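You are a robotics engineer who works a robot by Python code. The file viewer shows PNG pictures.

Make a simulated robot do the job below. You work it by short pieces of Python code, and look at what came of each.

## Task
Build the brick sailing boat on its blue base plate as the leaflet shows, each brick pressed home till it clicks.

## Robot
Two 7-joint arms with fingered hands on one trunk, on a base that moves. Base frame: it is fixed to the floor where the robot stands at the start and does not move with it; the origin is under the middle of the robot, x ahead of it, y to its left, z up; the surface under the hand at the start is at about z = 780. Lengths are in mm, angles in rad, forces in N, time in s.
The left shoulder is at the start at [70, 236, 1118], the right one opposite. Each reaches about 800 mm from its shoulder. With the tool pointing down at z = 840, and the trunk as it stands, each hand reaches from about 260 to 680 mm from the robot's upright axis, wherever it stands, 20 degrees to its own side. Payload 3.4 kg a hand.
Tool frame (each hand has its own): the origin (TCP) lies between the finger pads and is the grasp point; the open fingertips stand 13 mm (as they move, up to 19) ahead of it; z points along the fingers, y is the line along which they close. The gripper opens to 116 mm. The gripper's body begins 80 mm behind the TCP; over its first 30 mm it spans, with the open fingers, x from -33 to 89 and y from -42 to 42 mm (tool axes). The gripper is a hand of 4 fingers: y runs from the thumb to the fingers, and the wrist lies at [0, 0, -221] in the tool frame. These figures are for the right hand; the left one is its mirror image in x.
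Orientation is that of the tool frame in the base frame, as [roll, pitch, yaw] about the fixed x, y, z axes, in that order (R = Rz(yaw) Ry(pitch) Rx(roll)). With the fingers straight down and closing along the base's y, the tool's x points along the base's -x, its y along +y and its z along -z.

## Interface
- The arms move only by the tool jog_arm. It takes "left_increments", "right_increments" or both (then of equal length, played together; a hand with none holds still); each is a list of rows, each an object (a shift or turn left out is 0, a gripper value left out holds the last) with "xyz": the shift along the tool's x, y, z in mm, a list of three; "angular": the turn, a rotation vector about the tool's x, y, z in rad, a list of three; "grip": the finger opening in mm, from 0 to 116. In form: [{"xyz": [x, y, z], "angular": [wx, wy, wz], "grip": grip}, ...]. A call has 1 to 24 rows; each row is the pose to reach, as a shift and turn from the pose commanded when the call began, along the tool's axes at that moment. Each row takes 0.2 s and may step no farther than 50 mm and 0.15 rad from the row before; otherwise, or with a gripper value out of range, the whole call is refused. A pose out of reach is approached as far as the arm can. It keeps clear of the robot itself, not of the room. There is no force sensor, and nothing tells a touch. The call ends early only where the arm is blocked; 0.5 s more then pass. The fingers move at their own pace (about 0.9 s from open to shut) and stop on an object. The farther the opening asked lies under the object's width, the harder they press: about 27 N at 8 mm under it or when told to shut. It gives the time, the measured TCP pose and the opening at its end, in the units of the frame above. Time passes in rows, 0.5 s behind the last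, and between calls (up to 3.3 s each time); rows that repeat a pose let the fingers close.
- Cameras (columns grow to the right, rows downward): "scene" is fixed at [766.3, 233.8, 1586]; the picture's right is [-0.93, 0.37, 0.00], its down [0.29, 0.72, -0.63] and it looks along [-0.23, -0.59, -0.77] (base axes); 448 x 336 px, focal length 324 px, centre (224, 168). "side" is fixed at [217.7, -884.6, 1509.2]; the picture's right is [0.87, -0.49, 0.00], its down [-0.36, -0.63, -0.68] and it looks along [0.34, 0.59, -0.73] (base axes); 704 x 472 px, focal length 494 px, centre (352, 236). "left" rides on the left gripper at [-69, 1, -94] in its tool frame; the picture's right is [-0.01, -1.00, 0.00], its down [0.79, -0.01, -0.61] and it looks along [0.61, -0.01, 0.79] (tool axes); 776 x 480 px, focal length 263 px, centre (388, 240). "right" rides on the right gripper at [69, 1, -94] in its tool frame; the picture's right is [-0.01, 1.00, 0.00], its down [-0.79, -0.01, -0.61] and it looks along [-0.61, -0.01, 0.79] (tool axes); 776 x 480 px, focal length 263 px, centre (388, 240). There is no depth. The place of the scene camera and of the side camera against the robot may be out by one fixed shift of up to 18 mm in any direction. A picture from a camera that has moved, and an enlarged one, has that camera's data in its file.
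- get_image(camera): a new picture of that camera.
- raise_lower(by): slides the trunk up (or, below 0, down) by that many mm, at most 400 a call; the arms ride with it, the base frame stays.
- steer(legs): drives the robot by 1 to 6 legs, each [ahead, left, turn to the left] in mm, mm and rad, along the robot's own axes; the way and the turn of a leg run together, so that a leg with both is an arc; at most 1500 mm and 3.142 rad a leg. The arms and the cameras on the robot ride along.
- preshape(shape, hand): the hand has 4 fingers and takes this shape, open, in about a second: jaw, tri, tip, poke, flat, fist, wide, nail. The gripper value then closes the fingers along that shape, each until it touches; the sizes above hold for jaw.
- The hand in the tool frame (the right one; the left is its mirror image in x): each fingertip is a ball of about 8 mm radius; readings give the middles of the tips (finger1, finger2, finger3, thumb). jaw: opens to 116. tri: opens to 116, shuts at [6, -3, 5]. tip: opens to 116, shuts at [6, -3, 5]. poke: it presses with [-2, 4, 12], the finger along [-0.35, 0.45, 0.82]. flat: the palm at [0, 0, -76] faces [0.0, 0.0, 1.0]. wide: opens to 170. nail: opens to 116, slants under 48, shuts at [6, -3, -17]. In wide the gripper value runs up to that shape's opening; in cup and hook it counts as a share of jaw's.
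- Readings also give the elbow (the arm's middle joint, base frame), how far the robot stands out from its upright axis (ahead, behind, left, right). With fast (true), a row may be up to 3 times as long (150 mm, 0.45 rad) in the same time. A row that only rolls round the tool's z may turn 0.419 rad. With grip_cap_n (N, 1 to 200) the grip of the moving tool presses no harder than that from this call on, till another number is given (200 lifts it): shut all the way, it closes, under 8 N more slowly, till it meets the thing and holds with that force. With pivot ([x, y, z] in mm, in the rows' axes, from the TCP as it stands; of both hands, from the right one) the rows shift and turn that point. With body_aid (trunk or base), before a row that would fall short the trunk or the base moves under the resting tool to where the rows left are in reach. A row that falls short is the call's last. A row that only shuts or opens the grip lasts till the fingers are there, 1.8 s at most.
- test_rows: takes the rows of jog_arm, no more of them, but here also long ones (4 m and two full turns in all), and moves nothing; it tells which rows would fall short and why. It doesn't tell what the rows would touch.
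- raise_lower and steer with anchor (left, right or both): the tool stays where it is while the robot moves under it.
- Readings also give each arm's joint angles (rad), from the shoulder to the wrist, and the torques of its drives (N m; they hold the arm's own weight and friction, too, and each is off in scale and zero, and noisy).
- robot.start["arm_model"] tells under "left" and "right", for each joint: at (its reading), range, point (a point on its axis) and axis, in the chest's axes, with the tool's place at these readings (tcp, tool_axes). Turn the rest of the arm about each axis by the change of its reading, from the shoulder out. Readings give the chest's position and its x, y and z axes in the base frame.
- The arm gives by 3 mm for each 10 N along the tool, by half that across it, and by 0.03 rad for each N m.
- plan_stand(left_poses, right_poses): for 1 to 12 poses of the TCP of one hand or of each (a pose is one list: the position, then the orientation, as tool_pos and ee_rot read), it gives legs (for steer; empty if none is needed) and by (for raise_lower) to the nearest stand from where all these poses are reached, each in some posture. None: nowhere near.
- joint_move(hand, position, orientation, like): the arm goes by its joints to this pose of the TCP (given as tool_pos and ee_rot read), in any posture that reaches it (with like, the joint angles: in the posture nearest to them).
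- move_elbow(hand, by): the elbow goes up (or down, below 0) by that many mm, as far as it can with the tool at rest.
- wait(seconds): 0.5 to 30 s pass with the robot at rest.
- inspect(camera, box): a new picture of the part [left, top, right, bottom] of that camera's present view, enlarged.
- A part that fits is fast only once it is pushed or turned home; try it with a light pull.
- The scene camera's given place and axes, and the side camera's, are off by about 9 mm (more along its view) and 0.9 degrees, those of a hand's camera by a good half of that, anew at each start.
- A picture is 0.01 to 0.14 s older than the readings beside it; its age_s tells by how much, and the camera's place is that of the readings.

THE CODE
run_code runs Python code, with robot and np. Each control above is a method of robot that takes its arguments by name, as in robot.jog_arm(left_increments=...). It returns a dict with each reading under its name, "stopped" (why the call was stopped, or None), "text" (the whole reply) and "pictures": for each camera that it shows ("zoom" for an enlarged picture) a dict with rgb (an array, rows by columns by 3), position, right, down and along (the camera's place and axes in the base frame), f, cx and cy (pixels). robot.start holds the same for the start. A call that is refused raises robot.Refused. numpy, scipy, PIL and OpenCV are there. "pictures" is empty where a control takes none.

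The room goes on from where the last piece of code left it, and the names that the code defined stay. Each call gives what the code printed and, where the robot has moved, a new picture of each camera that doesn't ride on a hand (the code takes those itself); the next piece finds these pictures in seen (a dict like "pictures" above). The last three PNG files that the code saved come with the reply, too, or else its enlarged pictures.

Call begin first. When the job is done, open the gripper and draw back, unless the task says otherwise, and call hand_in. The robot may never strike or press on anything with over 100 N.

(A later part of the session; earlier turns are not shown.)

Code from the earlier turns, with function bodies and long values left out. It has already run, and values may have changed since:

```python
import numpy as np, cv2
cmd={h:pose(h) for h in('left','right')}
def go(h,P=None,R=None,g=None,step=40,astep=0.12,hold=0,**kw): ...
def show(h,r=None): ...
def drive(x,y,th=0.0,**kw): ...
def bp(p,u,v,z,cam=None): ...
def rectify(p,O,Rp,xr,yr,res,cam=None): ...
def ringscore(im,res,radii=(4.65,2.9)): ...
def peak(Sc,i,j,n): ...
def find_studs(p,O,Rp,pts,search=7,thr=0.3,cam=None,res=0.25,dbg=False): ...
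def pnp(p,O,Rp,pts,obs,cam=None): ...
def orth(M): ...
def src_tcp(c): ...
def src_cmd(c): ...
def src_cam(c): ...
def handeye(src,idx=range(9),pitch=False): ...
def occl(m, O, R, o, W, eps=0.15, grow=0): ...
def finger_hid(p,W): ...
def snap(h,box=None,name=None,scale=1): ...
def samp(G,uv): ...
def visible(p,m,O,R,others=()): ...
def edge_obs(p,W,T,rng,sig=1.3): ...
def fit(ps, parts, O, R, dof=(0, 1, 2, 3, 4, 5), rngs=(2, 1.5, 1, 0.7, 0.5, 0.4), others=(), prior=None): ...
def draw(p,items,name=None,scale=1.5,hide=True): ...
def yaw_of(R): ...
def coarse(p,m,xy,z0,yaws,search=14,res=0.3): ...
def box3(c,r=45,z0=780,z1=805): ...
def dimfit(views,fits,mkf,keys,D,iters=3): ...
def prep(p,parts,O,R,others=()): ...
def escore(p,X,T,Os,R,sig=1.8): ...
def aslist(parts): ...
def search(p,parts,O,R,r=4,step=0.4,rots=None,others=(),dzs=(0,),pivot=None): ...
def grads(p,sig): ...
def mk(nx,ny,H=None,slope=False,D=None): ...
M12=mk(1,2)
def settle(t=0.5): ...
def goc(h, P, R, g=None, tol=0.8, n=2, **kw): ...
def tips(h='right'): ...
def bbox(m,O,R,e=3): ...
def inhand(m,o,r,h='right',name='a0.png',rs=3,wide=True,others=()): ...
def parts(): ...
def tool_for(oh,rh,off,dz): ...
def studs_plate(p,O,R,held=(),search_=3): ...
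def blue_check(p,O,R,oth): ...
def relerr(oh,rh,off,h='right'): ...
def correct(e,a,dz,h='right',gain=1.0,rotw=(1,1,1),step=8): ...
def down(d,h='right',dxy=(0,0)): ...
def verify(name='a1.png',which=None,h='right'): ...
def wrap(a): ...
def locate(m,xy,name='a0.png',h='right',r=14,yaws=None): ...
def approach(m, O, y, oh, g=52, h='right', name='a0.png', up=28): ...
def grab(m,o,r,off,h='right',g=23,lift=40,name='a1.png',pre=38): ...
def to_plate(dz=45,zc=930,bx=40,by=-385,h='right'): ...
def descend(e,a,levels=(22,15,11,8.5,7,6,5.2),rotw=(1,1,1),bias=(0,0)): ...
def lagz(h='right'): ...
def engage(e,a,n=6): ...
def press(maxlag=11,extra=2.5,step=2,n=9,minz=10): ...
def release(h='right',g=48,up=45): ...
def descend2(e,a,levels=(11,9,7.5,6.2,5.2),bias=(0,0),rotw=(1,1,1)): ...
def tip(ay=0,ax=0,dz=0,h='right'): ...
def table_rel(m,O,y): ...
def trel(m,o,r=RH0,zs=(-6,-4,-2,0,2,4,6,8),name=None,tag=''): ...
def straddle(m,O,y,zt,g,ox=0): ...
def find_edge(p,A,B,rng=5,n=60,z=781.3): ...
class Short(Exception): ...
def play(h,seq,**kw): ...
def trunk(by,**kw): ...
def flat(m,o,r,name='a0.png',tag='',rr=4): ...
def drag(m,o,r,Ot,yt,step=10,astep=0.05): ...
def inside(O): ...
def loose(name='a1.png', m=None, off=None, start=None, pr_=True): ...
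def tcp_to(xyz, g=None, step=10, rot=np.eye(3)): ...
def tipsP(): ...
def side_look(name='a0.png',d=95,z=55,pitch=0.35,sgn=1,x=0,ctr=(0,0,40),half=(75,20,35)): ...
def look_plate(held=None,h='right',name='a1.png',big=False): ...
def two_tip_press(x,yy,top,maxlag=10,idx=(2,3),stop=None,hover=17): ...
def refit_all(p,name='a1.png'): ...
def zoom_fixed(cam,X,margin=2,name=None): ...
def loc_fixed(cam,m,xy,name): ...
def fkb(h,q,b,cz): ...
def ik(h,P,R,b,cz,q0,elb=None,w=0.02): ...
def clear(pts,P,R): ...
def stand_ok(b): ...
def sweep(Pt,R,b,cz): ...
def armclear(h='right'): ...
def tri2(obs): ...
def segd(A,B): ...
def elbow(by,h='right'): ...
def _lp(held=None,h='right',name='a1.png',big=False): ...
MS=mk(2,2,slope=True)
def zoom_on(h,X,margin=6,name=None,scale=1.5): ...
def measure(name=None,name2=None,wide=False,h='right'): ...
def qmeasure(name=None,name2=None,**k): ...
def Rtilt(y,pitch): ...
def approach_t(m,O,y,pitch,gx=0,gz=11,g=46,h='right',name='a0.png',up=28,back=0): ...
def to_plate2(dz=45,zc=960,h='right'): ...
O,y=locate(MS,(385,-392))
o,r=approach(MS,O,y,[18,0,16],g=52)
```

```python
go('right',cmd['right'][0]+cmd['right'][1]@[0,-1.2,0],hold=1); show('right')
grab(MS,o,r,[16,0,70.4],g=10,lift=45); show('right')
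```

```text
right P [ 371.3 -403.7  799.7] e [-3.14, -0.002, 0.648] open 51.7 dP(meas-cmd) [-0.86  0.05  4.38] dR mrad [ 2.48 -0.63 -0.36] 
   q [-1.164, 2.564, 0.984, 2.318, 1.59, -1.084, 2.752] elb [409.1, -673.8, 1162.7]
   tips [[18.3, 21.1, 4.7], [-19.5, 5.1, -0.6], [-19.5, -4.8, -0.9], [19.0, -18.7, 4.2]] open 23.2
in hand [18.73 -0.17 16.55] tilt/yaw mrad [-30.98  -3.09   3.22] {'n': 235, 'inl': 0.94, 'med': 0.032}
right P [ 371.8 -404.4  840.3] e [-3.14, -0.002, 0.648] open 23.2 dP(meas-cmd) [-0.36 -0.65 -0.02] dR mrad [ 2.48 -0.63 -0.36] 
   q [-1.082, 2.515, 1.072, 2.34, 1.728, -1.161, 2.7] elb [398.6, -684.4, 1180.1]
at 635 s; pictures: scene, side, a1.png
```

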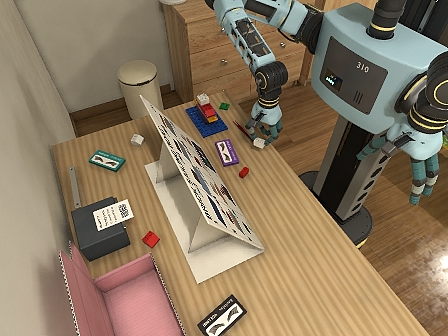

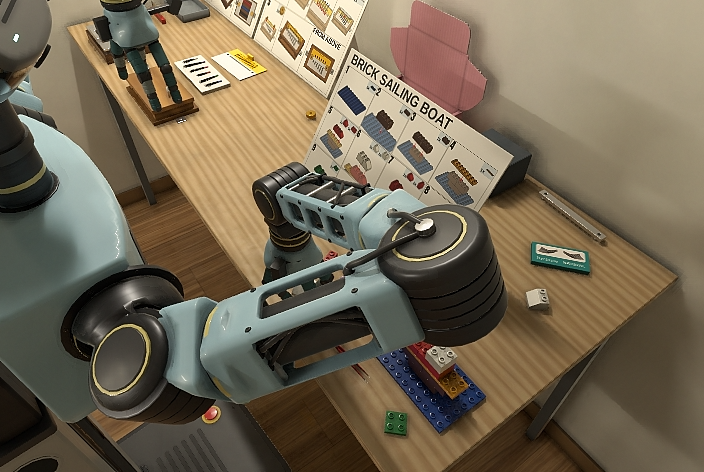

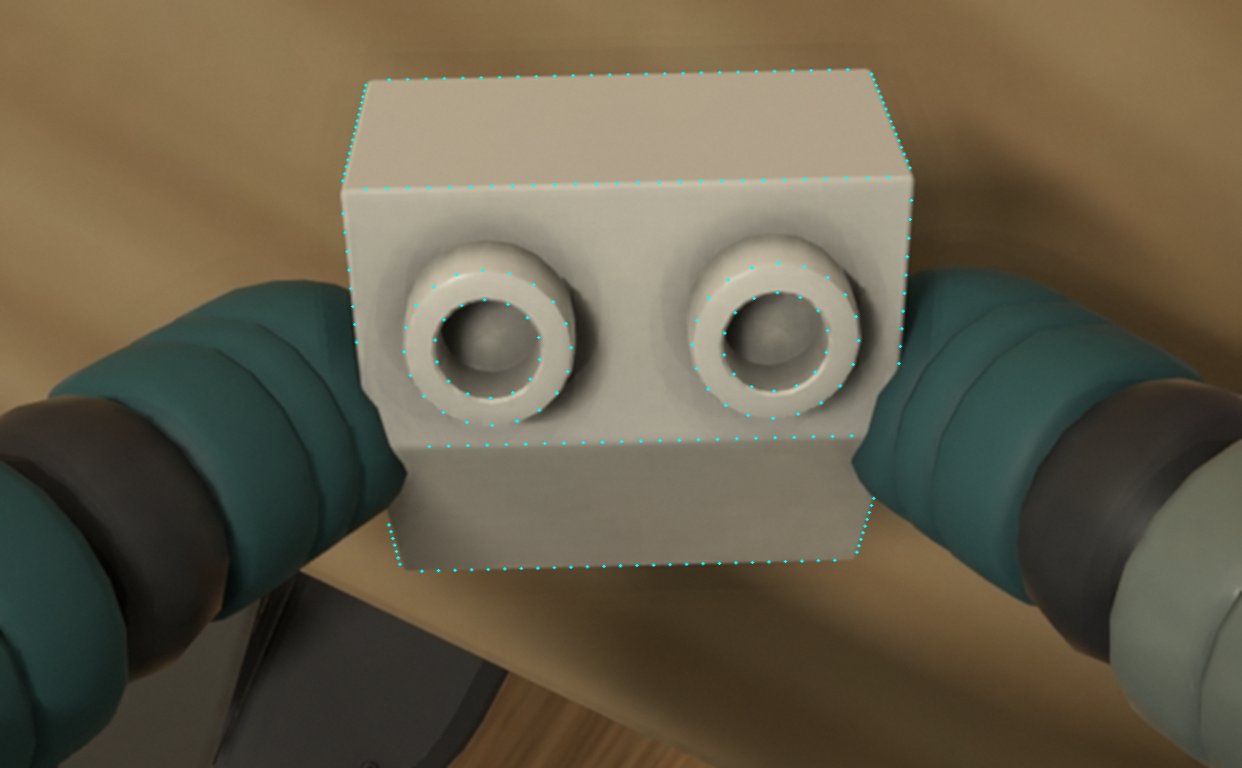

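```python
go('right',[390,-410,960]); 
for yy in (-1.1,0.3,1.677):
    go('right',[400,-440 if yy<1 else -500,965],Rtilt(yy,0.0))
show('right')
e,a=to_plate2(45,965)
```

```text
right P [ 400.  -499.9  965.9] e [3.141, 0.001, -1.471] open 23.0 dP(meas-cmd) [0.  0.1 0.9] dR mrad [ 0.93  0.69 -6.41] 
   q [-0.81, 2.047, 1.211, 2.354, 2.035, -1.573, -1.852] elb [319.3, -794.0, 1174.9]
right P [ 494.  -571.5  913.5] e [3.117, 0.001, -1.465] open 22.9 dP(meas-cmd) [-1.69  0.08  1.55] dR mrad [ 3.78 -4.61  0.03] 
   q [-0.855, 1.953, 0.963, 2.079, 1.841, -1.529, -2.25] elb [311.2, -813.2, 1147.8]
in hand [18.79 -0.71 16.61] tilt/yaw mrad [16.72  1.52  5.05] {'n': 241, 'inl': 0.9, 'med': 0.038}
plate [ 497.4  -606.67  781.12] yaw 1.6814 tilt [-1.1  -2.77] studs 13 res 0.022 ring-edge diff [ 0.02 -0.04  0.11] {'n': 1451, 'inl': 0.54, 'med': 0.106}
  REL pos [ 0.86 -0.88 45.29] rot mrad [42.72  2.99  0.23]
at 649 s; pictures: scene, side, a0.png, a1.png
```

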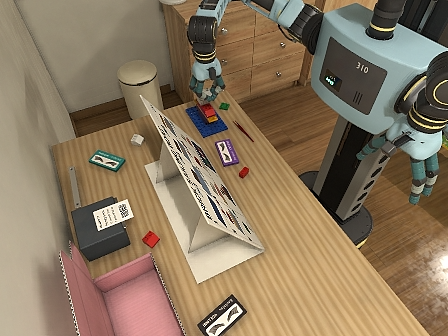

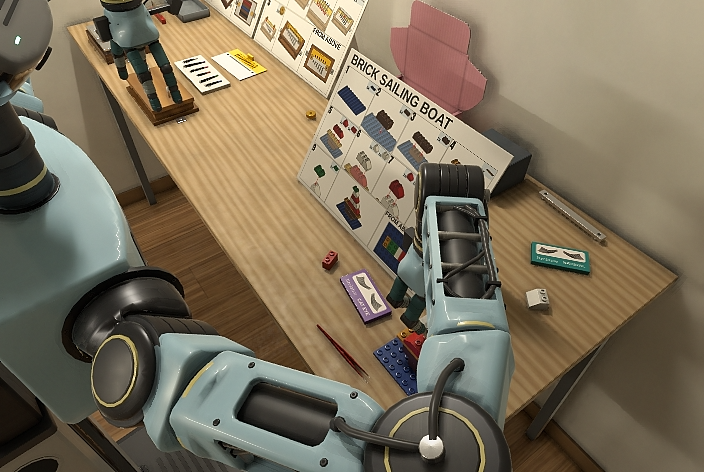

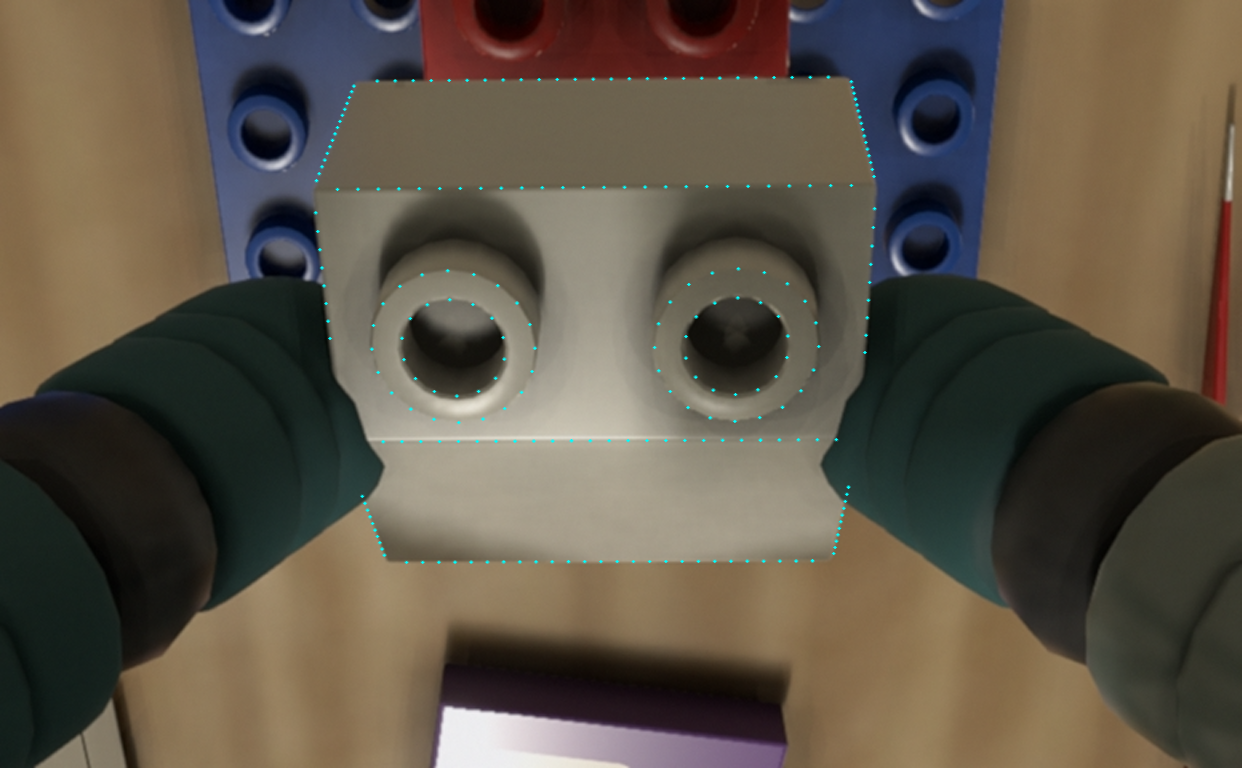

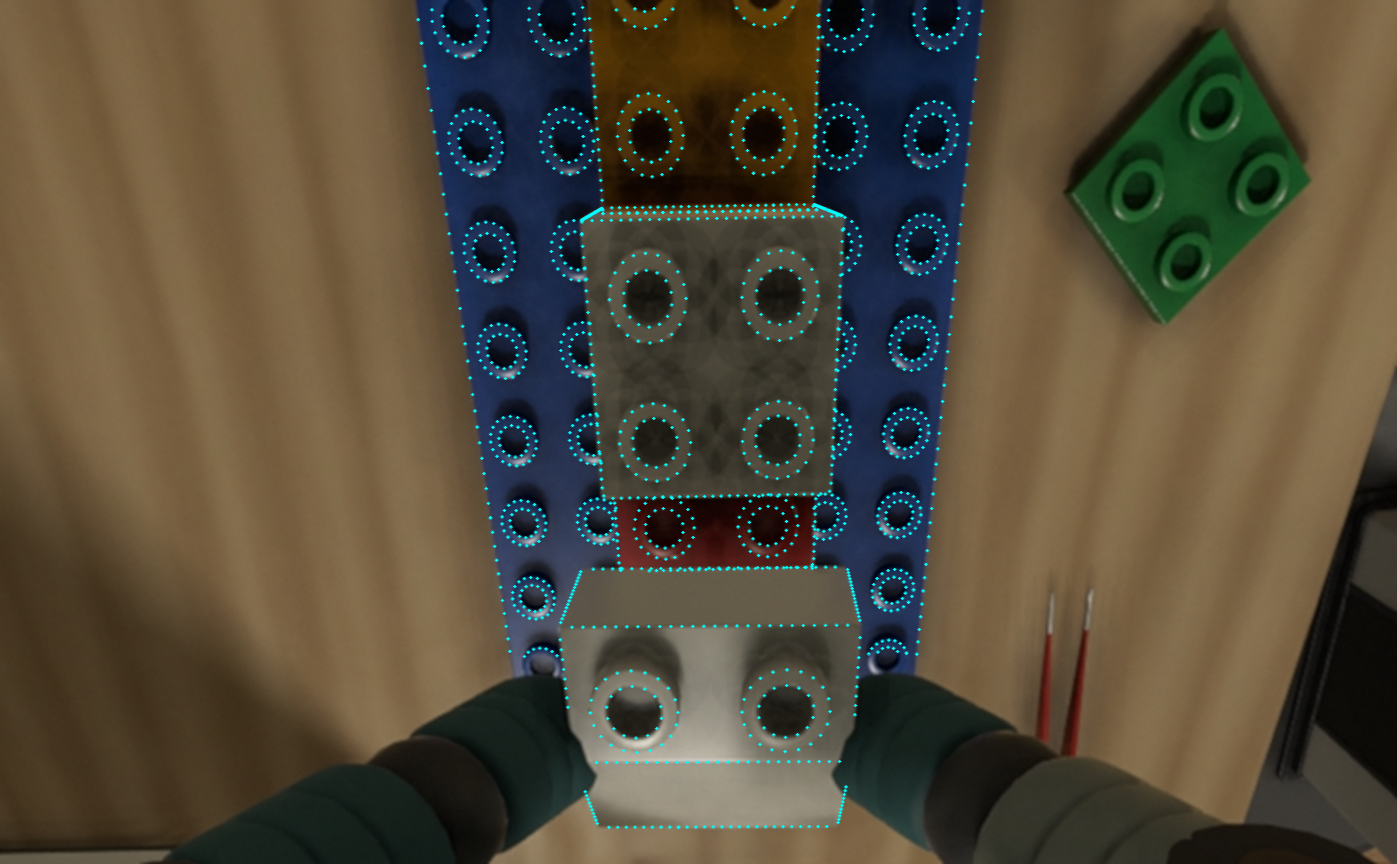

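```python
e,a=descend(e,a,levels=(32,26,20,14),bias=(2.5,0))
e,a=descend2(e,a,levels=(11,9,7.5,6.2,5.2),bias=(0.2,0))
e,a=qmeasure('a1.png','a0.png'); print(tipsP().round(1))
```

```text
rel [ 2.91  0.85 32.8 ] rot [ 4. -1.  0.] | hand [18.79 -0.7  16.62] [19.  2.  4.] | lag 3.1 | plate [ 496.1 -607.   781.8] inl ['0.56', '0.89'] | tq 7.69
rel [ 2.18 -0.79 25.  ] rot [ 4. -0.  0.] | hand [18.81 -0.71 16.58] [19.  2.  4.] | lag 1.2 | plate [ 496.4 -607.   781. ] inl ['0.54', '0.9'] | tq 7.13
rel [ 1.3  -0.6  20.32] rot [  5. -11.   1.] | hand [18.8  -0.7  16.65] [19.  3.  4.] | lag 0.7 | plate [ 497.3 -608.3  780.3] inl ['0.47', '0.88'] | tq 7.42
rel [ 2.07 -0.16 12.62] rot [ 5. 12.  0.] | hand [18.77 -0.69 16.69] [20.  2.  3.] | lag 0.2 | plate [ 496.7 -608.3  781.1] inl ['0.58', '0.89'] | tq 7.91
rel [ 1.05 -0.46 10.82] rot [ 6. 10.  0.] | hand [18.71 -0.68 16.76] [21.  1.  4.] | lag 0.9 | plate [ 496.3 -606.7  781.9] inl ['0.59', '0.87'] | tq 7.64
rel [ 0.5  -0.79  9.68] rot [ 4.  2. -0.] | hand [18.69 -0.67 16.73] [21.  0.  3.] | lag 0.8 | plate [ 497.5 -607.5  781. ] inl ['0.61', '0.83'] | tq 7.64
rel [0.08 0.26 7.88] rot [ 4.  2. -1.] | hand [18.7  -0.67 16.71] [22.  1.  2.] | lag 1.5 | plate [ 497.  -607.7  781.4] inl ['0.6', '0.86'] | tq 7.31
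rel [0.72 0.21 6.34] rot [ 5.  1. -1.] | hand [18.69 -0.66 16.72] [22.  1.  2.] | lag 2.0 | plate [ 496.8 -605.8  781.7] inl ['0.6', '0.86'] | tq 7.36
rel [ 0.61 -0.14  5.33] rot [3. 0. 0.] | hand [18.66 -0.69 16.74] [20. -1.  4.] | lag 1.3 | plate [ 496.5 -607.4  780.9] inl ['0.6', '0.86'] | tq 7.78
rel [ 0.62 -0.14  5.35] rot [3. 1. 0.] | hand [18.66 -0.69 16.74] [20. -1.  4.] | lag 1.3 | plate [ 496.5 -607.4  780.9] inl ['0.59', '0.84'] | tq 7.78
[[ 15.9  20.5  87.7]
 [ 54.8   5.8  92.9]
 [ 54.8  -4.1  93.4]
 [ 15.5 -20.2  88.1]]
at 656 s; pictures: scene, side, a1.png, a0.png
```

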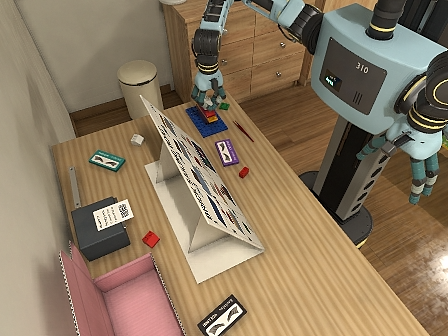

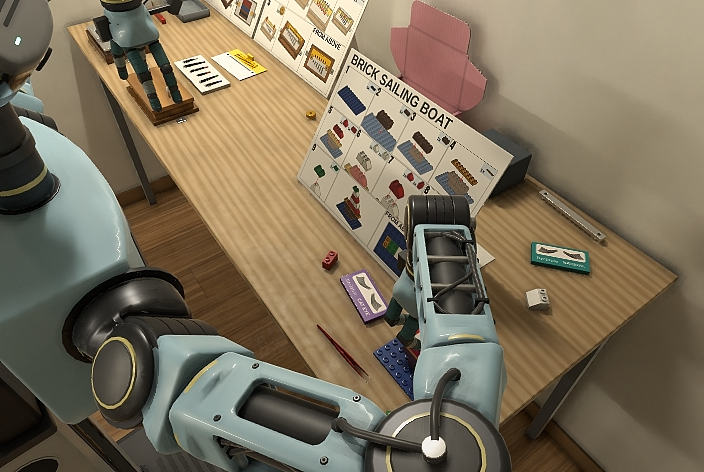

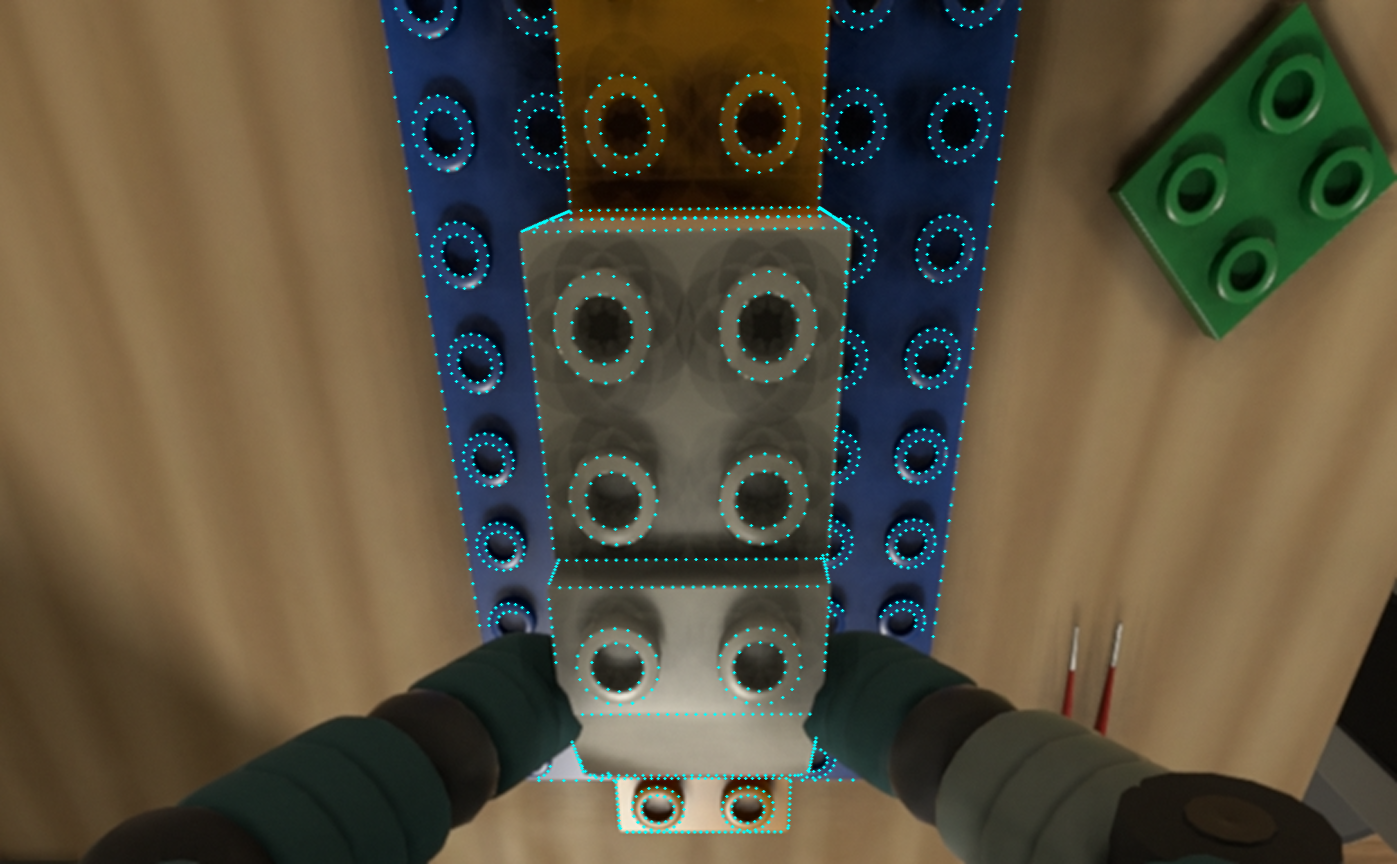

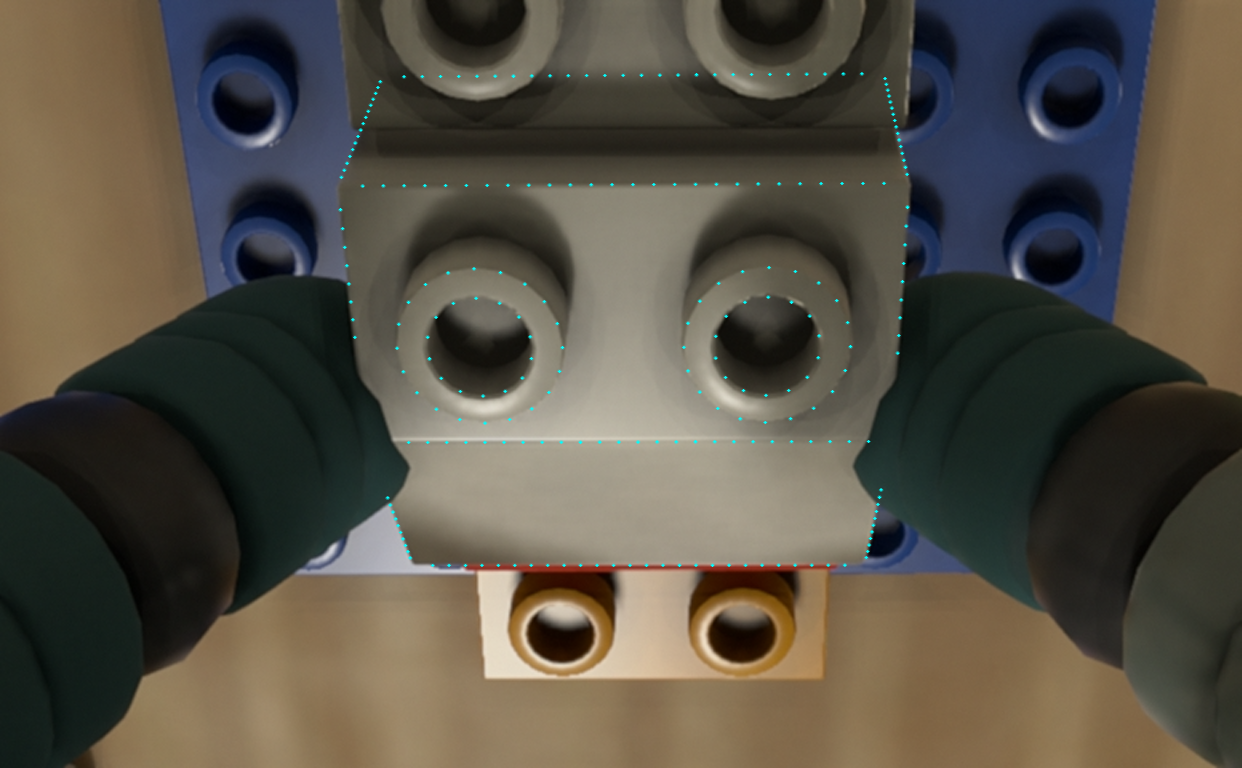

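```python
e,a=engage(e,a,n=5)
if e[2]<3.9 and np.hypot(*e[:2])<0.7:
    e,a=press(step=1.5,n=10)
e,a=qmeasure('a1.png','a0.png')
```

```text
rel [0.17 0.16 4.1 ] rot [ 1. -1.  0.] | hand [18.69 -0.73 16.64] [18. -2.  4.] | lag 1.6 | plate [ 498.  -607.1  781.5] inl ['0.61', '0.85'] | tq 7.97
rel [0.35 0.57 4.19] rot [ 3. -0.  1.] | hand [18.71 -0.6  16.62] [20. -1.  4.] | lag 2.5 | plate [ 498.  -606.8  781.3] inl ['0.57', '0.83'] | tq 7.12
rel [-0.04 -0.03  3.71] rot [ 0. -6. -1.] | hand [18.6  -0.62 16.59] [18. -7.  3.] | lag 2.2 | plate [ 497.8 -606.9  781.6] inl ['0.58', '0.81'] | tq 7.09
rel [-0.02 -0.03  3.27] rot [-1.  2.  1.] | hand [18.71 -0.62 16.43] [17. -1.  4.] | lag 2.1 | plate [ 496.7 -607.5  780.6] inl ['0.57', '0.83'] | tq 6.81
rel [-0.06 -0.11  3.2 ] rot [-4. -5.  2.] | hand [18.61 -0.63 16.27] [15. -8.  6.] | lag 3.3 | plate [ 496.8 -607.7  780.6] inl ['0.57', '0.83'] | tq 5.62
rel [-0.04 -0.06  2.88] rot [ 2. 11. -0.] | hand [18.86 -0.45 16.1 ] [21.  6.  4.] | lag 5.8 | plate [ 495.8 -605.4  782.1] inl ['0.6', '0.81'] | tq 5.61
rel [-0.02 -0.02  2.55] rot [-0. 19. -1.] | hand [18.93 -0.55 16.  ] [19. 12.  3.] | lag 5.6 | plate [ 497.9 -608.   780.9] inl ['0.57', '0.85'] | tq 4.14
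rel [-1.15 -0.04  0.69] rot [-1.  5.  1.] | hand [18.98 -0.57 16.05] [18. 15.  4.] | lag 4.7 | plate [ 497.6 -607.2  780.5] inl ['0.48', '0.87'] | tq 5.13
rel [-0.43 -0.05  0.04] rot [ 1. -4.  0.] | hand [18.64 -0.52 16.09] [21. -4.  4.] | lag 5.9 | plate [ 497.6 -607.1  780.7] inl ['0.44', '0.88'] | tq 4.18
rel [-0.02 -0.02 -0.1 ] rot [2. 4. 1.] | hand [18.7  -0.53 15.55] [23. -5.  4.] | lag 8.6 | plate [ 497.8 -607.5  781.5] inl ['0.59', '0.91'] | tq 1.99
rel [-0.01 -0.05 -0.1 ] rot [1. 4. 0.] | hand [18.7  -0.55 15.57] [23. -5.  4.] | lag 8.6 | plate [ 497.8 -607.5  781.4] inl ['0.58', '0.9'] | tq 1.99
at 662 s; pictures: scene, side, a1.png, a0.png
```

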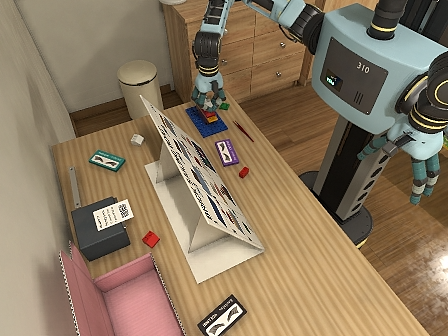

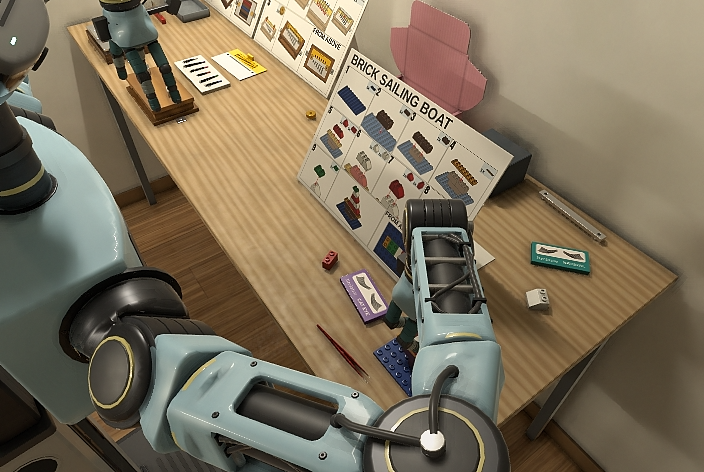

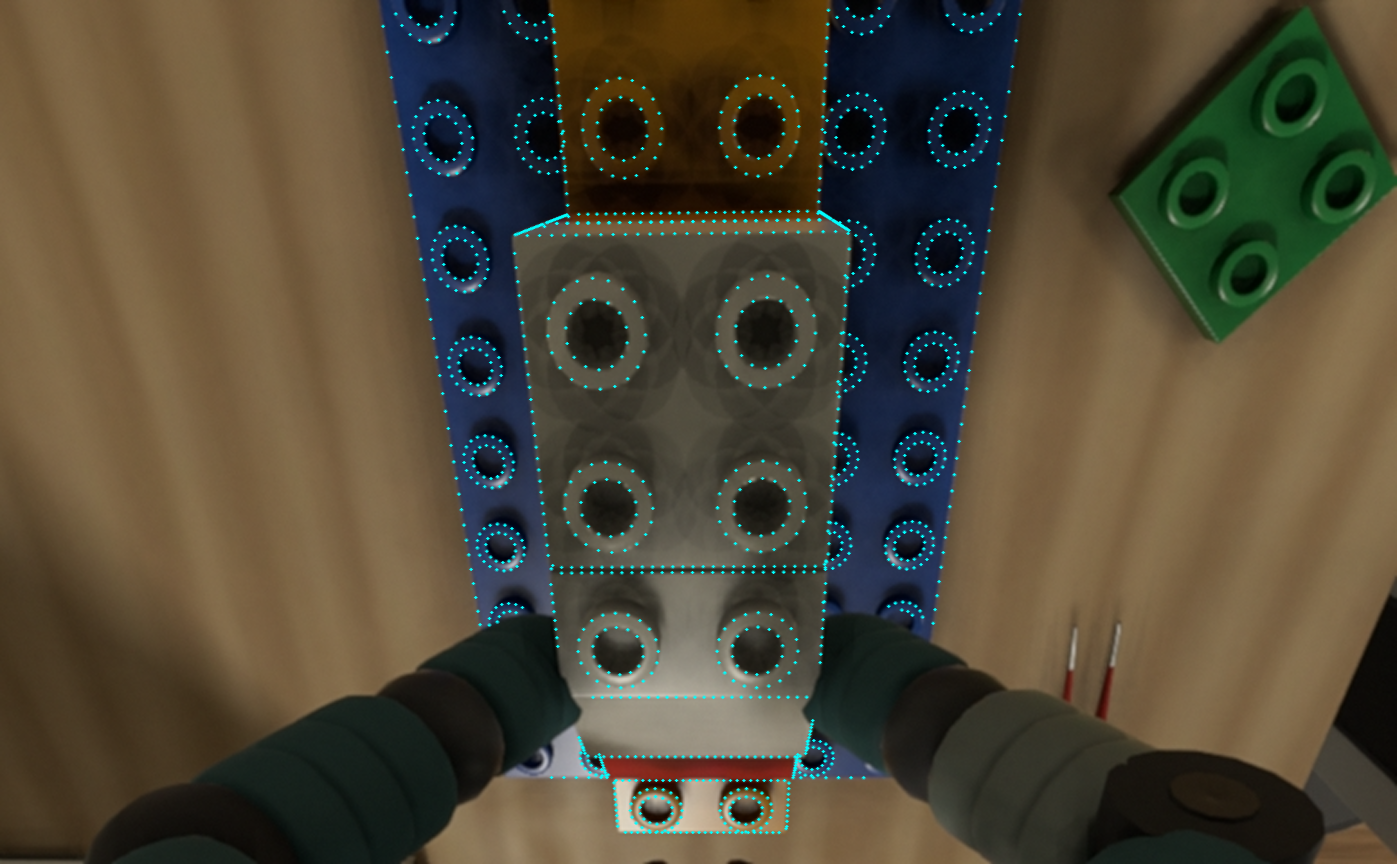

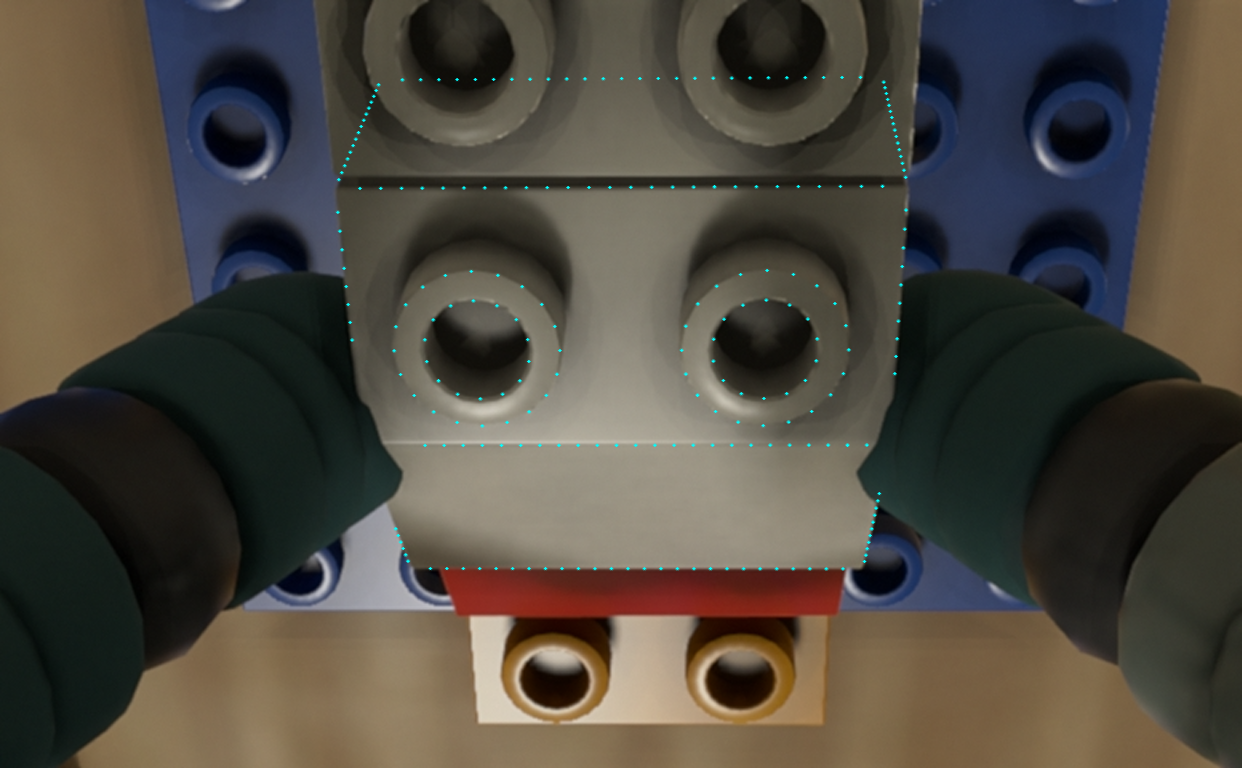

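```python
release(up=60)
go('right',[440,-540,960],Rtilt(1.677,0.0),g=52)
drive(20,-220,0.1); show('right')
go('right',[440,-360,915],Rtilt(1.677,0.0),hold=1); show('right'); print(armclear())
snap('right',None,'a2.png')
print(M12)
O,y=locate(M12,(467,-330))
```

```text
1.  ],
       [ 0.  ,  0.  ,  1.  ],
       [ 0.  ,  0.  ,  1.  ],
       [ 0.  ,  0.  ,  1.  ],
       [ 0.  ,  0.  ,  1.  ],
       [ 0.  ,  0.  ,  1.  ],
       [ 0.  ,  0.  ,  1.  ],
       [ 0.  ,  1.  ,  0.  ],
       [ 0.  ,  1.  ,  0.  ],
       [ 0.  ,  1.  ,  0.  ],
       [ 0.  ,  1.  ,  0.  ],
       [ 0.  ,  1.  ,  0.  ],
       [ 0.  ,  1.  ,  0.  ],
       [ 0.  ,  1.  ,  0.  ],
       [ 0.  ,  1.  ,  0.  ],
       [ 0.  ,  1.  ,  0.  ],
       [ 0.  ,  1.  ,  0.  ],
       [ 0.  ,  1.  ,  0.  ],
       [ 0.  ,  1.  ,  0.  ],
       [ 0.  ,  1.  ,  0.  ],
       [ 0.  ,  1.  ,  0.  ],
       [ 0.  ,  1.  ,  0.  ],
       [ 0.  ,  1.  ,  0.  ],
       [ 0.  ,  1.  ,  0.  ],
       [ 0.  ,  1.  ,  0.  ],
       [ 0.  ,  1.  ,  0.  ],
       [ 0.  ,  1.  ,  0.  ],
       [ 0.  ,  1.  ,  0.  ],
       [ 0.  ,  1.  ,  0.  ],
       [ 0.  ,  1.  ,  0.  ],
       [ 0.  ,  1.  ,  0.  ],
       [ 0.  ,  1.  ,  0.  ],
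       [ 0.  ,  1.  ,  0.  ],
       [-1.  ,  0.  ,  0.  ],
       [-1.  ,  0.  ,  0.  ],
       [-1.  ,  0.  ,  0.  ],
       [-1.  ,  0.  ,  0.  ],
       [-1.  ,  0.  ,  0.  ],
       [-1.  ,  0.  ,  0.  ],
       [-1.  ,  0.  ,  0.  ],
       [-1.  ,  0.  ,  0.  ],
       [-1.  ,  0.  ,  0.  ],
       [-1.  ,  0.  ,  0.  ],
       [-1.  ,  0.  ,  0.  ],
       [-1.  ,  0.  ,  0.  ],
       [-1.  ,  0.  ,  0.  ],
       [-1.  ,  0.  ,  0.  ],
       [-1.  ,  0.  ,  0.  ],
       [-1.  ,  0.  ,  0.  ],
       [-1.  ,  0.  ,  0.  ],
       [-1.  ,  0.  ,  0.  ],
       [-1.  ,  0.  ,  0.  ],
       [-1.  ,  0.  ,  0.  ],
       [-1.  ,  0.  ,  0.  ],
       [-1.  ,  0.  ,  0.  ],
       [-1.  ,  0.  ,  0.  ],
       [-1.  ,  0.  ,  0.  ],
       [-1.  ,  0.  ,  0.  ],
       [-1.  ,  0.  ,  0.  ],
       [ 0.  ,  1.  ,  0.  ],
       [ 0.  ,  1.  ,  0.  ],
       [ 0.  ,  1.  ,  0.  ],
       [ 0.  ,  1.  ,  0.  ],
       [ 0.  ,  1.  ,  0.  ],
       [ 0.  ,  1.  ,  0.  ],
       [ 0.  ,  1.  ,  0.  ],
       [ 0.  ,  1.  ,  0.  ],
       [ 0.  ,  1.  ,  0.  ],
       [ 0.  ,  1.  ,  0.  ],
       [ 0.  ,  1.  ,  0.  ],
       [ 0.  ,  1.  ,  0.  ],
       [ 0.  ,  1.  ,  0.  ],
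       [ 0.  ,  1.  ,  0.  ],
       [ 0.  ,  1.  ,  0.  ],
       [ 0.  ,  1.  ,  0.  ],
       [ 0.  ,  1.  ,  0.  ],
       [ 0.  ,  1.  ,  0.  ],
       [ 0.  ,  1.  ,  0.  ],
       [ 0.  ,  1.  ,  0.  ],
       [ 0.  ,  1.  ,  0.  ],
       [ 0.  ,  1.  ,  0.  ],
       [ 0.  ,  1.  ,  0.  ],
       [ 0.  ,  1.  ,  0.  ],
       [ 0.  ,  1.  ,  0.  ],
       [ 0.  ,  1.  ,  0.  ],
       [ 0.  ,  0.  , -1.  ],
       [ 0.  ,  0.  , -1.  ],
       [ 0.  ,  0.  , -1.  ],
       [ 0.  ,  0.  , -1.  ],
       [ 0.  ,  0.  , -1.  ],
       [ 0.  ,  0.  , -1.  ],
       [ 0.  ,  0.  , -1.  ],
       [ 0.  ,  0.  , -1.  ],
       [ 0.  ,  0.  , -1.  ],
       [ 0.  ,  0.  , -1.  ],
       [ 0.  ,  0.  , -1.  ],
       [ 0.  ,  0.  , -1.  ],
       [ 0.  ,  0.  , -1.  ],
       [ 0.  ,  0.  , -1.  ],
       [ 0.  ,  0.  , -1.  ],
       [ 0.  ,  0.  , -1.  ],
       [ 0.  ,  0.  , -1.  ],
       [ 0.  ,  0.  , -1.  ],
       [ 0.  ,  0.  , -1.  ],
       [ 0.  ,  0.  , -1.  ],
       [ 0.  ,  0.  , -1.  ],
       [ 0.  ,  0.  , -1.  ],
       [ 0.  ,  0.  , -1.  ],
       [ 0.  ,  0.  , -1.  ],
       [ 0.  ,  0.  , -1.  ],
       [ 0.  ,  0.  , -1.  ],
       [ 0.  ,  0.  , -1.  ],
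       [ 0.  ,  0.  , -1.  ],
       [ 0.  ,  0.  , -1.  ],
       [ 0.  ,  0.  , -1.  ],
       [ 0.  ,  0.  , -1.  ],
       [ 0.  ,  0.  , -1.  ],
       [-0.  ,  1.  ,  0.  ],
       [-0.31,  0.95,  0.  ],
       [-0.59,  0.81,  0.  ],
       [-0.81,  0.59,  0.  ],
       [-0.95,  0.31,  0.  ],
       [-1.  ,  0.  ,  0.  ],
       [-0.95, -0.31,  0.  ],
       [-0.81, -0.59,  0.  ],
       [-0.59, -0.81,  0.  ],
       [-0.31, -0.95,  0.  ],
       [-0.  , -1.  ,  0.  ],
       [ 0.31, -0.95,  0.  ],
       [ 0.59, -0.81,  0.  ],
       [ 0.81, -0.59,  0.  ],
       [ 0.95, -0.31,  0.  ],
       [ 1.  , -0.  ,  0.  ],
       [ 0.95,  0.31,  0.  ],
       [ 0.81,  0.59,  0.  ],
       [ 0.59,  0.81,  0.  ],
       [ 0.31,  0.95,  0.  ],
       [-0.  ,  1.  ,  0.  ],
       [-0.43,  0.9 ,  0.  ],
       [-0.78,  0.62,  0.  ],
       [-0.97,  0.22,  0.  ],
       [-0.97, -0.22,  0.  ],
       [-0.78, -0.62,  0.  ],
       [-0.43, -0.9 ,  0.  ],
       [-0.  , -1.  ,  0.  ],
       [ 0.43, -0.9 ,  0.  ],
       [ 0.78, -0.62,  0.  ],
       [ 0.97, -0.22,  0.  ],
       [ 0.97,  0.22,  0.  ],
       [ 0.78,  0.62,  0.  ],
       [ 0.43,  0.9 ,  0.  ],
       [-0.  ,  1.  ,  0.  ],
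       [-0.31,  0.95,  0.  ],
       [-0.59,  0.81,  0.  ],
       [-0.81,  0.59,  0.  ],
       [-0.95,  0.31,  0.  ],
       [-1.  ,  0.  ,  0.  ],
       [-0.95, -0.31,  0.  ],
       [-0.81, -0.59,  0.  ],
       [-0.59, -0.81,  0.  ],
       [-0.31, -0.95,  0.  ],
       [-0.  , -1.  ,  0.  ],
       [ 0.31, -0.95,  0.  ],
       [ 0.59, -0.81,  0.  ],
       [ 0.81, -0.59,  0.  ],
       [ 0.95, -0.31,  0.  ],
       [ 1.  , -0.  ,  0.  ],
       [ 0.95,  0.31,  0.  ],
       [ 0.81,  0.59,  0.  ],
       [ 0.59,  0.81,  0.  ],
       [ 0.31,  0.95,  0.  ],
       [-0.  ,  1.  ,  0.  ],
       [-0.43,  0.9 ,  0.  ],
       [-0.78,  0.62,  0.  ],
       [-0.97,  0.22,  0.  ],
       [-0.97, -0.22,  0.  ],
       [-0.78, -0.62,  0.  ],
       [-0.43, -0.9 ,  0.  ],
       [-0.  , -1.  ,  0.  ],
       [ 0.43, -0.9 ,  0.  ],
       [ 0.78, -0.62,  0.  ],
       [ 0.97, -0.22,  0.  ],
       [ 0.97,  0.22,  0.  ],
       [ 0.78,  0.62,  0.  ],
       [ 0.43,  0.9 ,  0.  ]]), 'ID': array([  0,   0,   0,   0,   0,   0,   0,   0,   0,   0,   0,   0,   0,   0,   0,   0,   0,   0,   0,   0,   0,   0,   0,   0,   0,   0,   1,   1,   1,   1,
         1,   1,   1,   1,   1,   1,   1,   1,   1,   2,   2,   2,   2,   2,   2,   2,   2,   2,   2,   2,   2,   2,   3,   3,   3,   3,   3,   3,   3,   3,
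         3,   3,   3,   3,   3,   3,   3,   3,   3,   3,   3,   3,   3,   3,   3,   3,   3,   3,   4,   4,   4,   4,   4,   4,   4,   4,   4,   4,   4,   4,
         4,   4,   4,   4,   5,   5,   5,   5,   5,   5,   5,   5,   5,   5,   5,   5,   5,   5,   5,   5,   6,   6,   6,   6,   6,   6,   6,   6,   6,   6,
         6,   6,   6,   6,   6,   6,   6,   6,   6,   6,   6,   6,   6,   6,   6,   6,   7,   7,   7,   7,   7,   7,   7,   7,   7,   7,   7,   7,   7,   8,
         8,   8,   8,   8,   8,   8,   8,   8,   8,   8,   8,   8,   9,   9,   9,   9,   9,   9,   9,   9,   9,   9,   9,   9,   9,   9,   9,   9,   9,   9,
         9,   9,   9,   9,   9,   9,   9,   9,  10,  10,  10,  10,  10,  10,  10,  10,  10,  10,  10,  10,  10,  10,  10,  10,  11,  11,  11,  11,  11,  11,
        11,  11,  11,  11,  11,  11,  11,  11,  11,  11, 100, 100, 100, 100, 100, 100, 100, 100, 100, 100, 100, 100, 100, 100, 100, 100, 100, 100, 100, 100,
       100, 100, 100, 100, 100, 100, 100, 100, 100, 100, 100, 100, 100, 100, 101, 101, 101, 101, 101, 101, 101, 101, 101, 101, 101, 101, 101, 101, 101, 101,
       101, 101, 101, 101, 101, 101, 101, 101, 101, 101, 101, 101, 101, 101, 101, 101, 101, 101]), 'planes': [(array([ 0.,  0., -1.]), np.float64(0.0)), (array([ 1.,  0., -0.]), np.float64(7.7)), (array([0., 0., 1.]), np.float64(19.2)), (array([-1.,  0., -0.]), np.float64(7.7)), (array([0., 1., 0.]), 15.7), (array([ 0., -1.,  0.]), 15.7)], 'studs': array([[ 0.  , -8.  , 23.35],
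       [ 0.  ,  8.  , 23.35]]), 'E': [([-7.7, -15.7, 0], [-7.7, 15.7, 0]), ([-7.7, -15.7, 0], [7.7, -15.7, 0]), ([-7.7, 15.7, 0], [7.7, 15.7, 0]), ([7.7, -15.7, 0], [7.7, 15.7, 0]), ([7.7, -15.7, 0], [7.7, -15.7, 19.2]), ([7.7, 15.7, 0], [7.7, 15.7, 19.2]), ([7.7, -15.7, 19.2], [7.7, 15.7, 19.2]), ([7.7, -15.7, 19.2], [-7.7, -15.7, 19.2]), ([7.7, 15.7, 19.2], [-7.7, 15.7, 19.2]), ([-7.7, -15.7, 19.2], [-7.7, 15.7, 19.2]), ([-7.7, -15.7, 19.2], [-7.7, -15.7, 0]), ([-7.7, 15.7, 19.2], [-7.7, 15.7, 0])], 'H': 19.2, 'nx': 1, 'ny': 2, 'slope': False, 'a': 7.7, 'b': 15.7}
found [ 470.09 -327.48  778.98] yaw -1.025 ring 0.70 [0.748] {'n': 233, 'inl': 0.85, 'med': 0.07}
at 670 s; pictures: scene, side, a1.png, a2.png, a0.png
```

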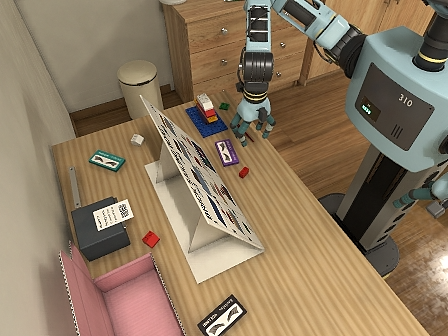

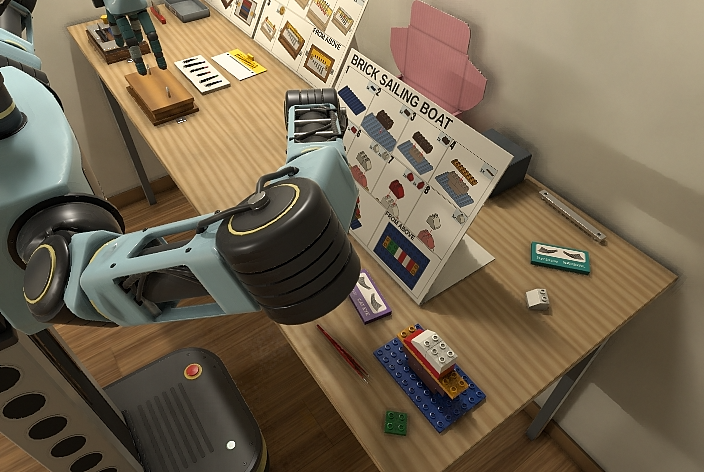

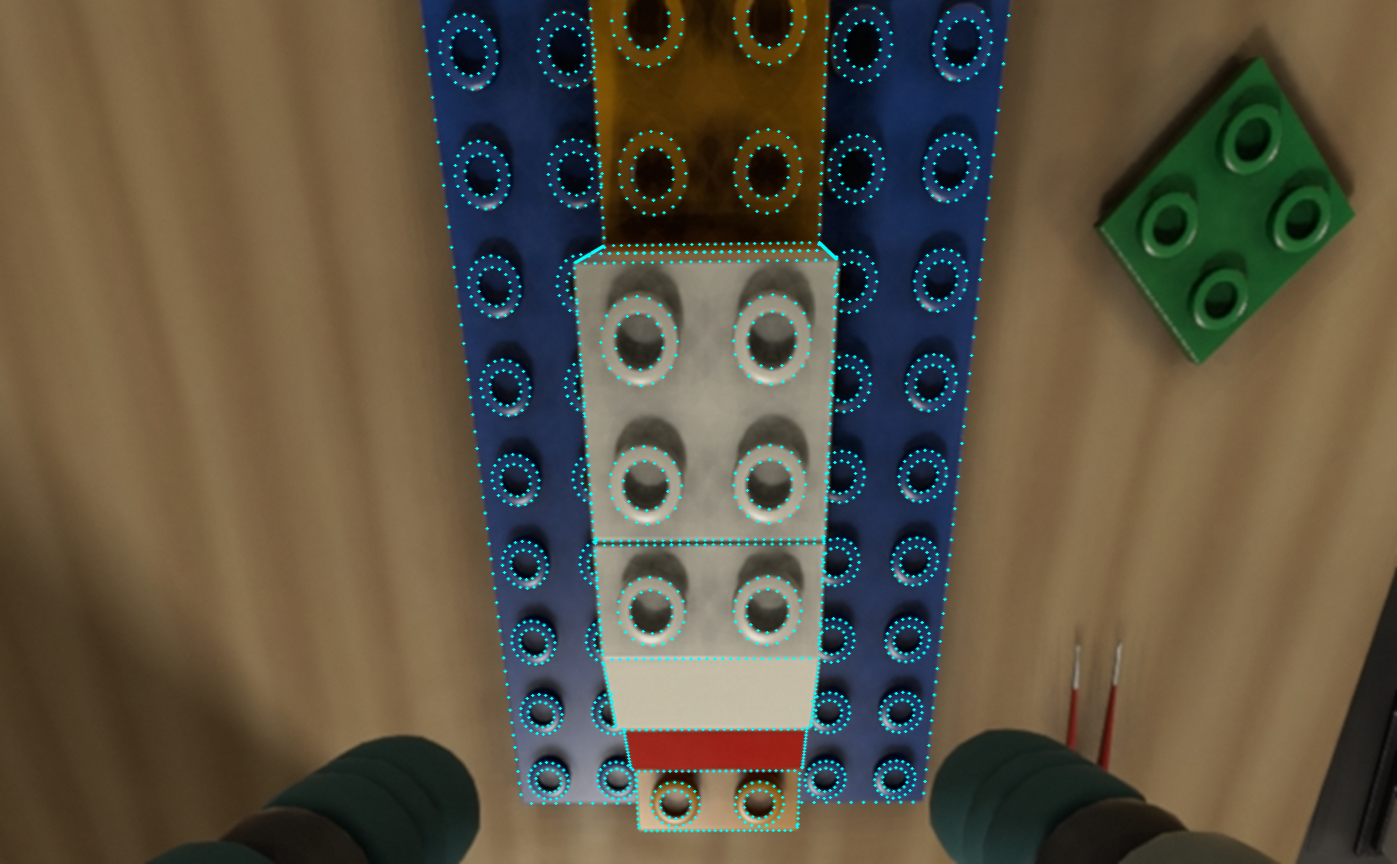

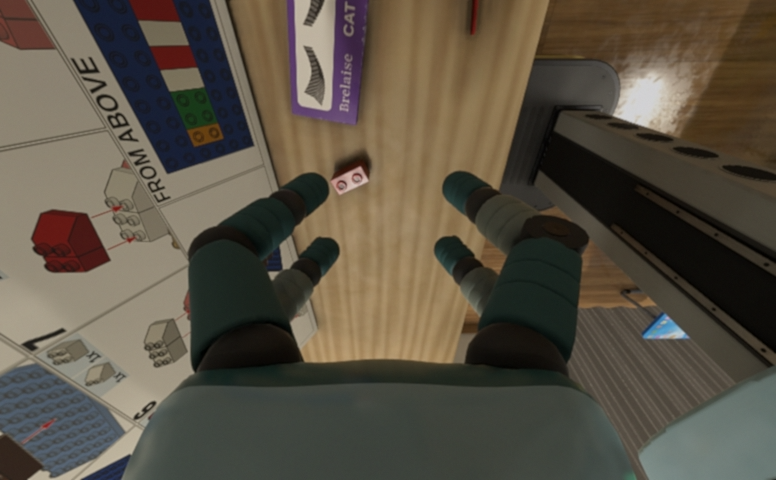

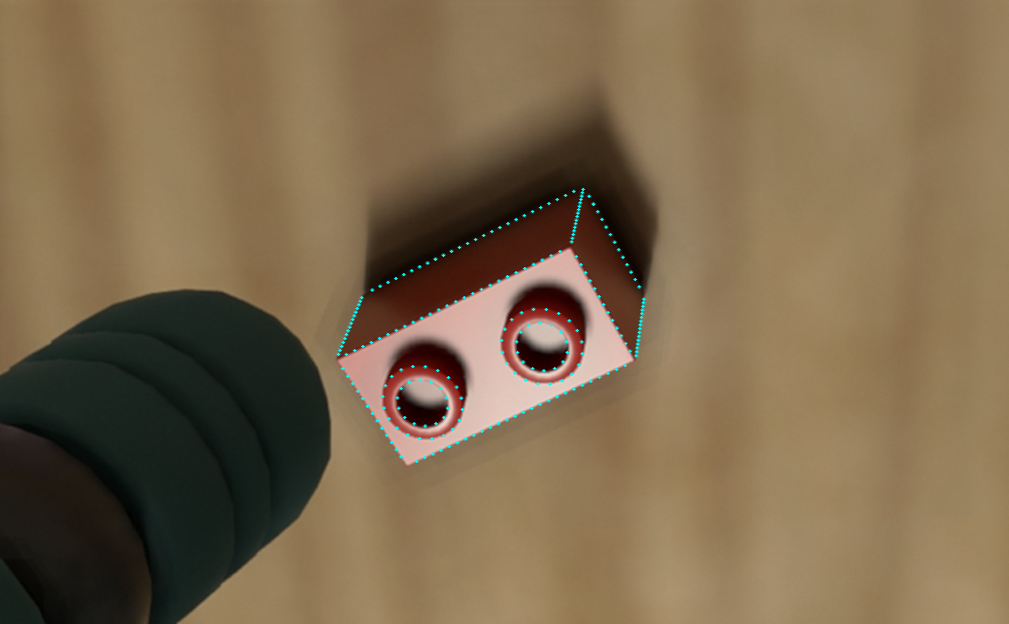

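```python
y=y+np.pi; O[2]=781
go('right',[465,-345,880],Rtilt(y,0.15))
o,r,gp=approach_t(M12,O,y,0.15,gx=0,gz=11.5,g=48); show('right')
snap('right',None,'a2.png');
```

```text
{'upper': 393, 'fore': 186, 'hand': 92, 'cam': 100}
{'upper': 389, 'fore': 182, 'hand': 88, 'cam': 94}
pinch point in brick [-0.87 -0.2  12.14] {'n': 197, 'inl': 0.86, 'med': 0.059}
right P [ 461.  -314.3  800.5] e [3.141, 0.148, -1.023] open 47.5 dP(meas-cmd) [-0.23  0.71 -1.51] dR mrad [-1.84 -2.75  2.17] 
   q [-1.127, 2.461, 0.878, 1.93, 1.922, -1.007, -2.594] elb [343.7, -579.5, 1158.2]
at 676 s; pictures: scene, side, a0.png, a2.png
```

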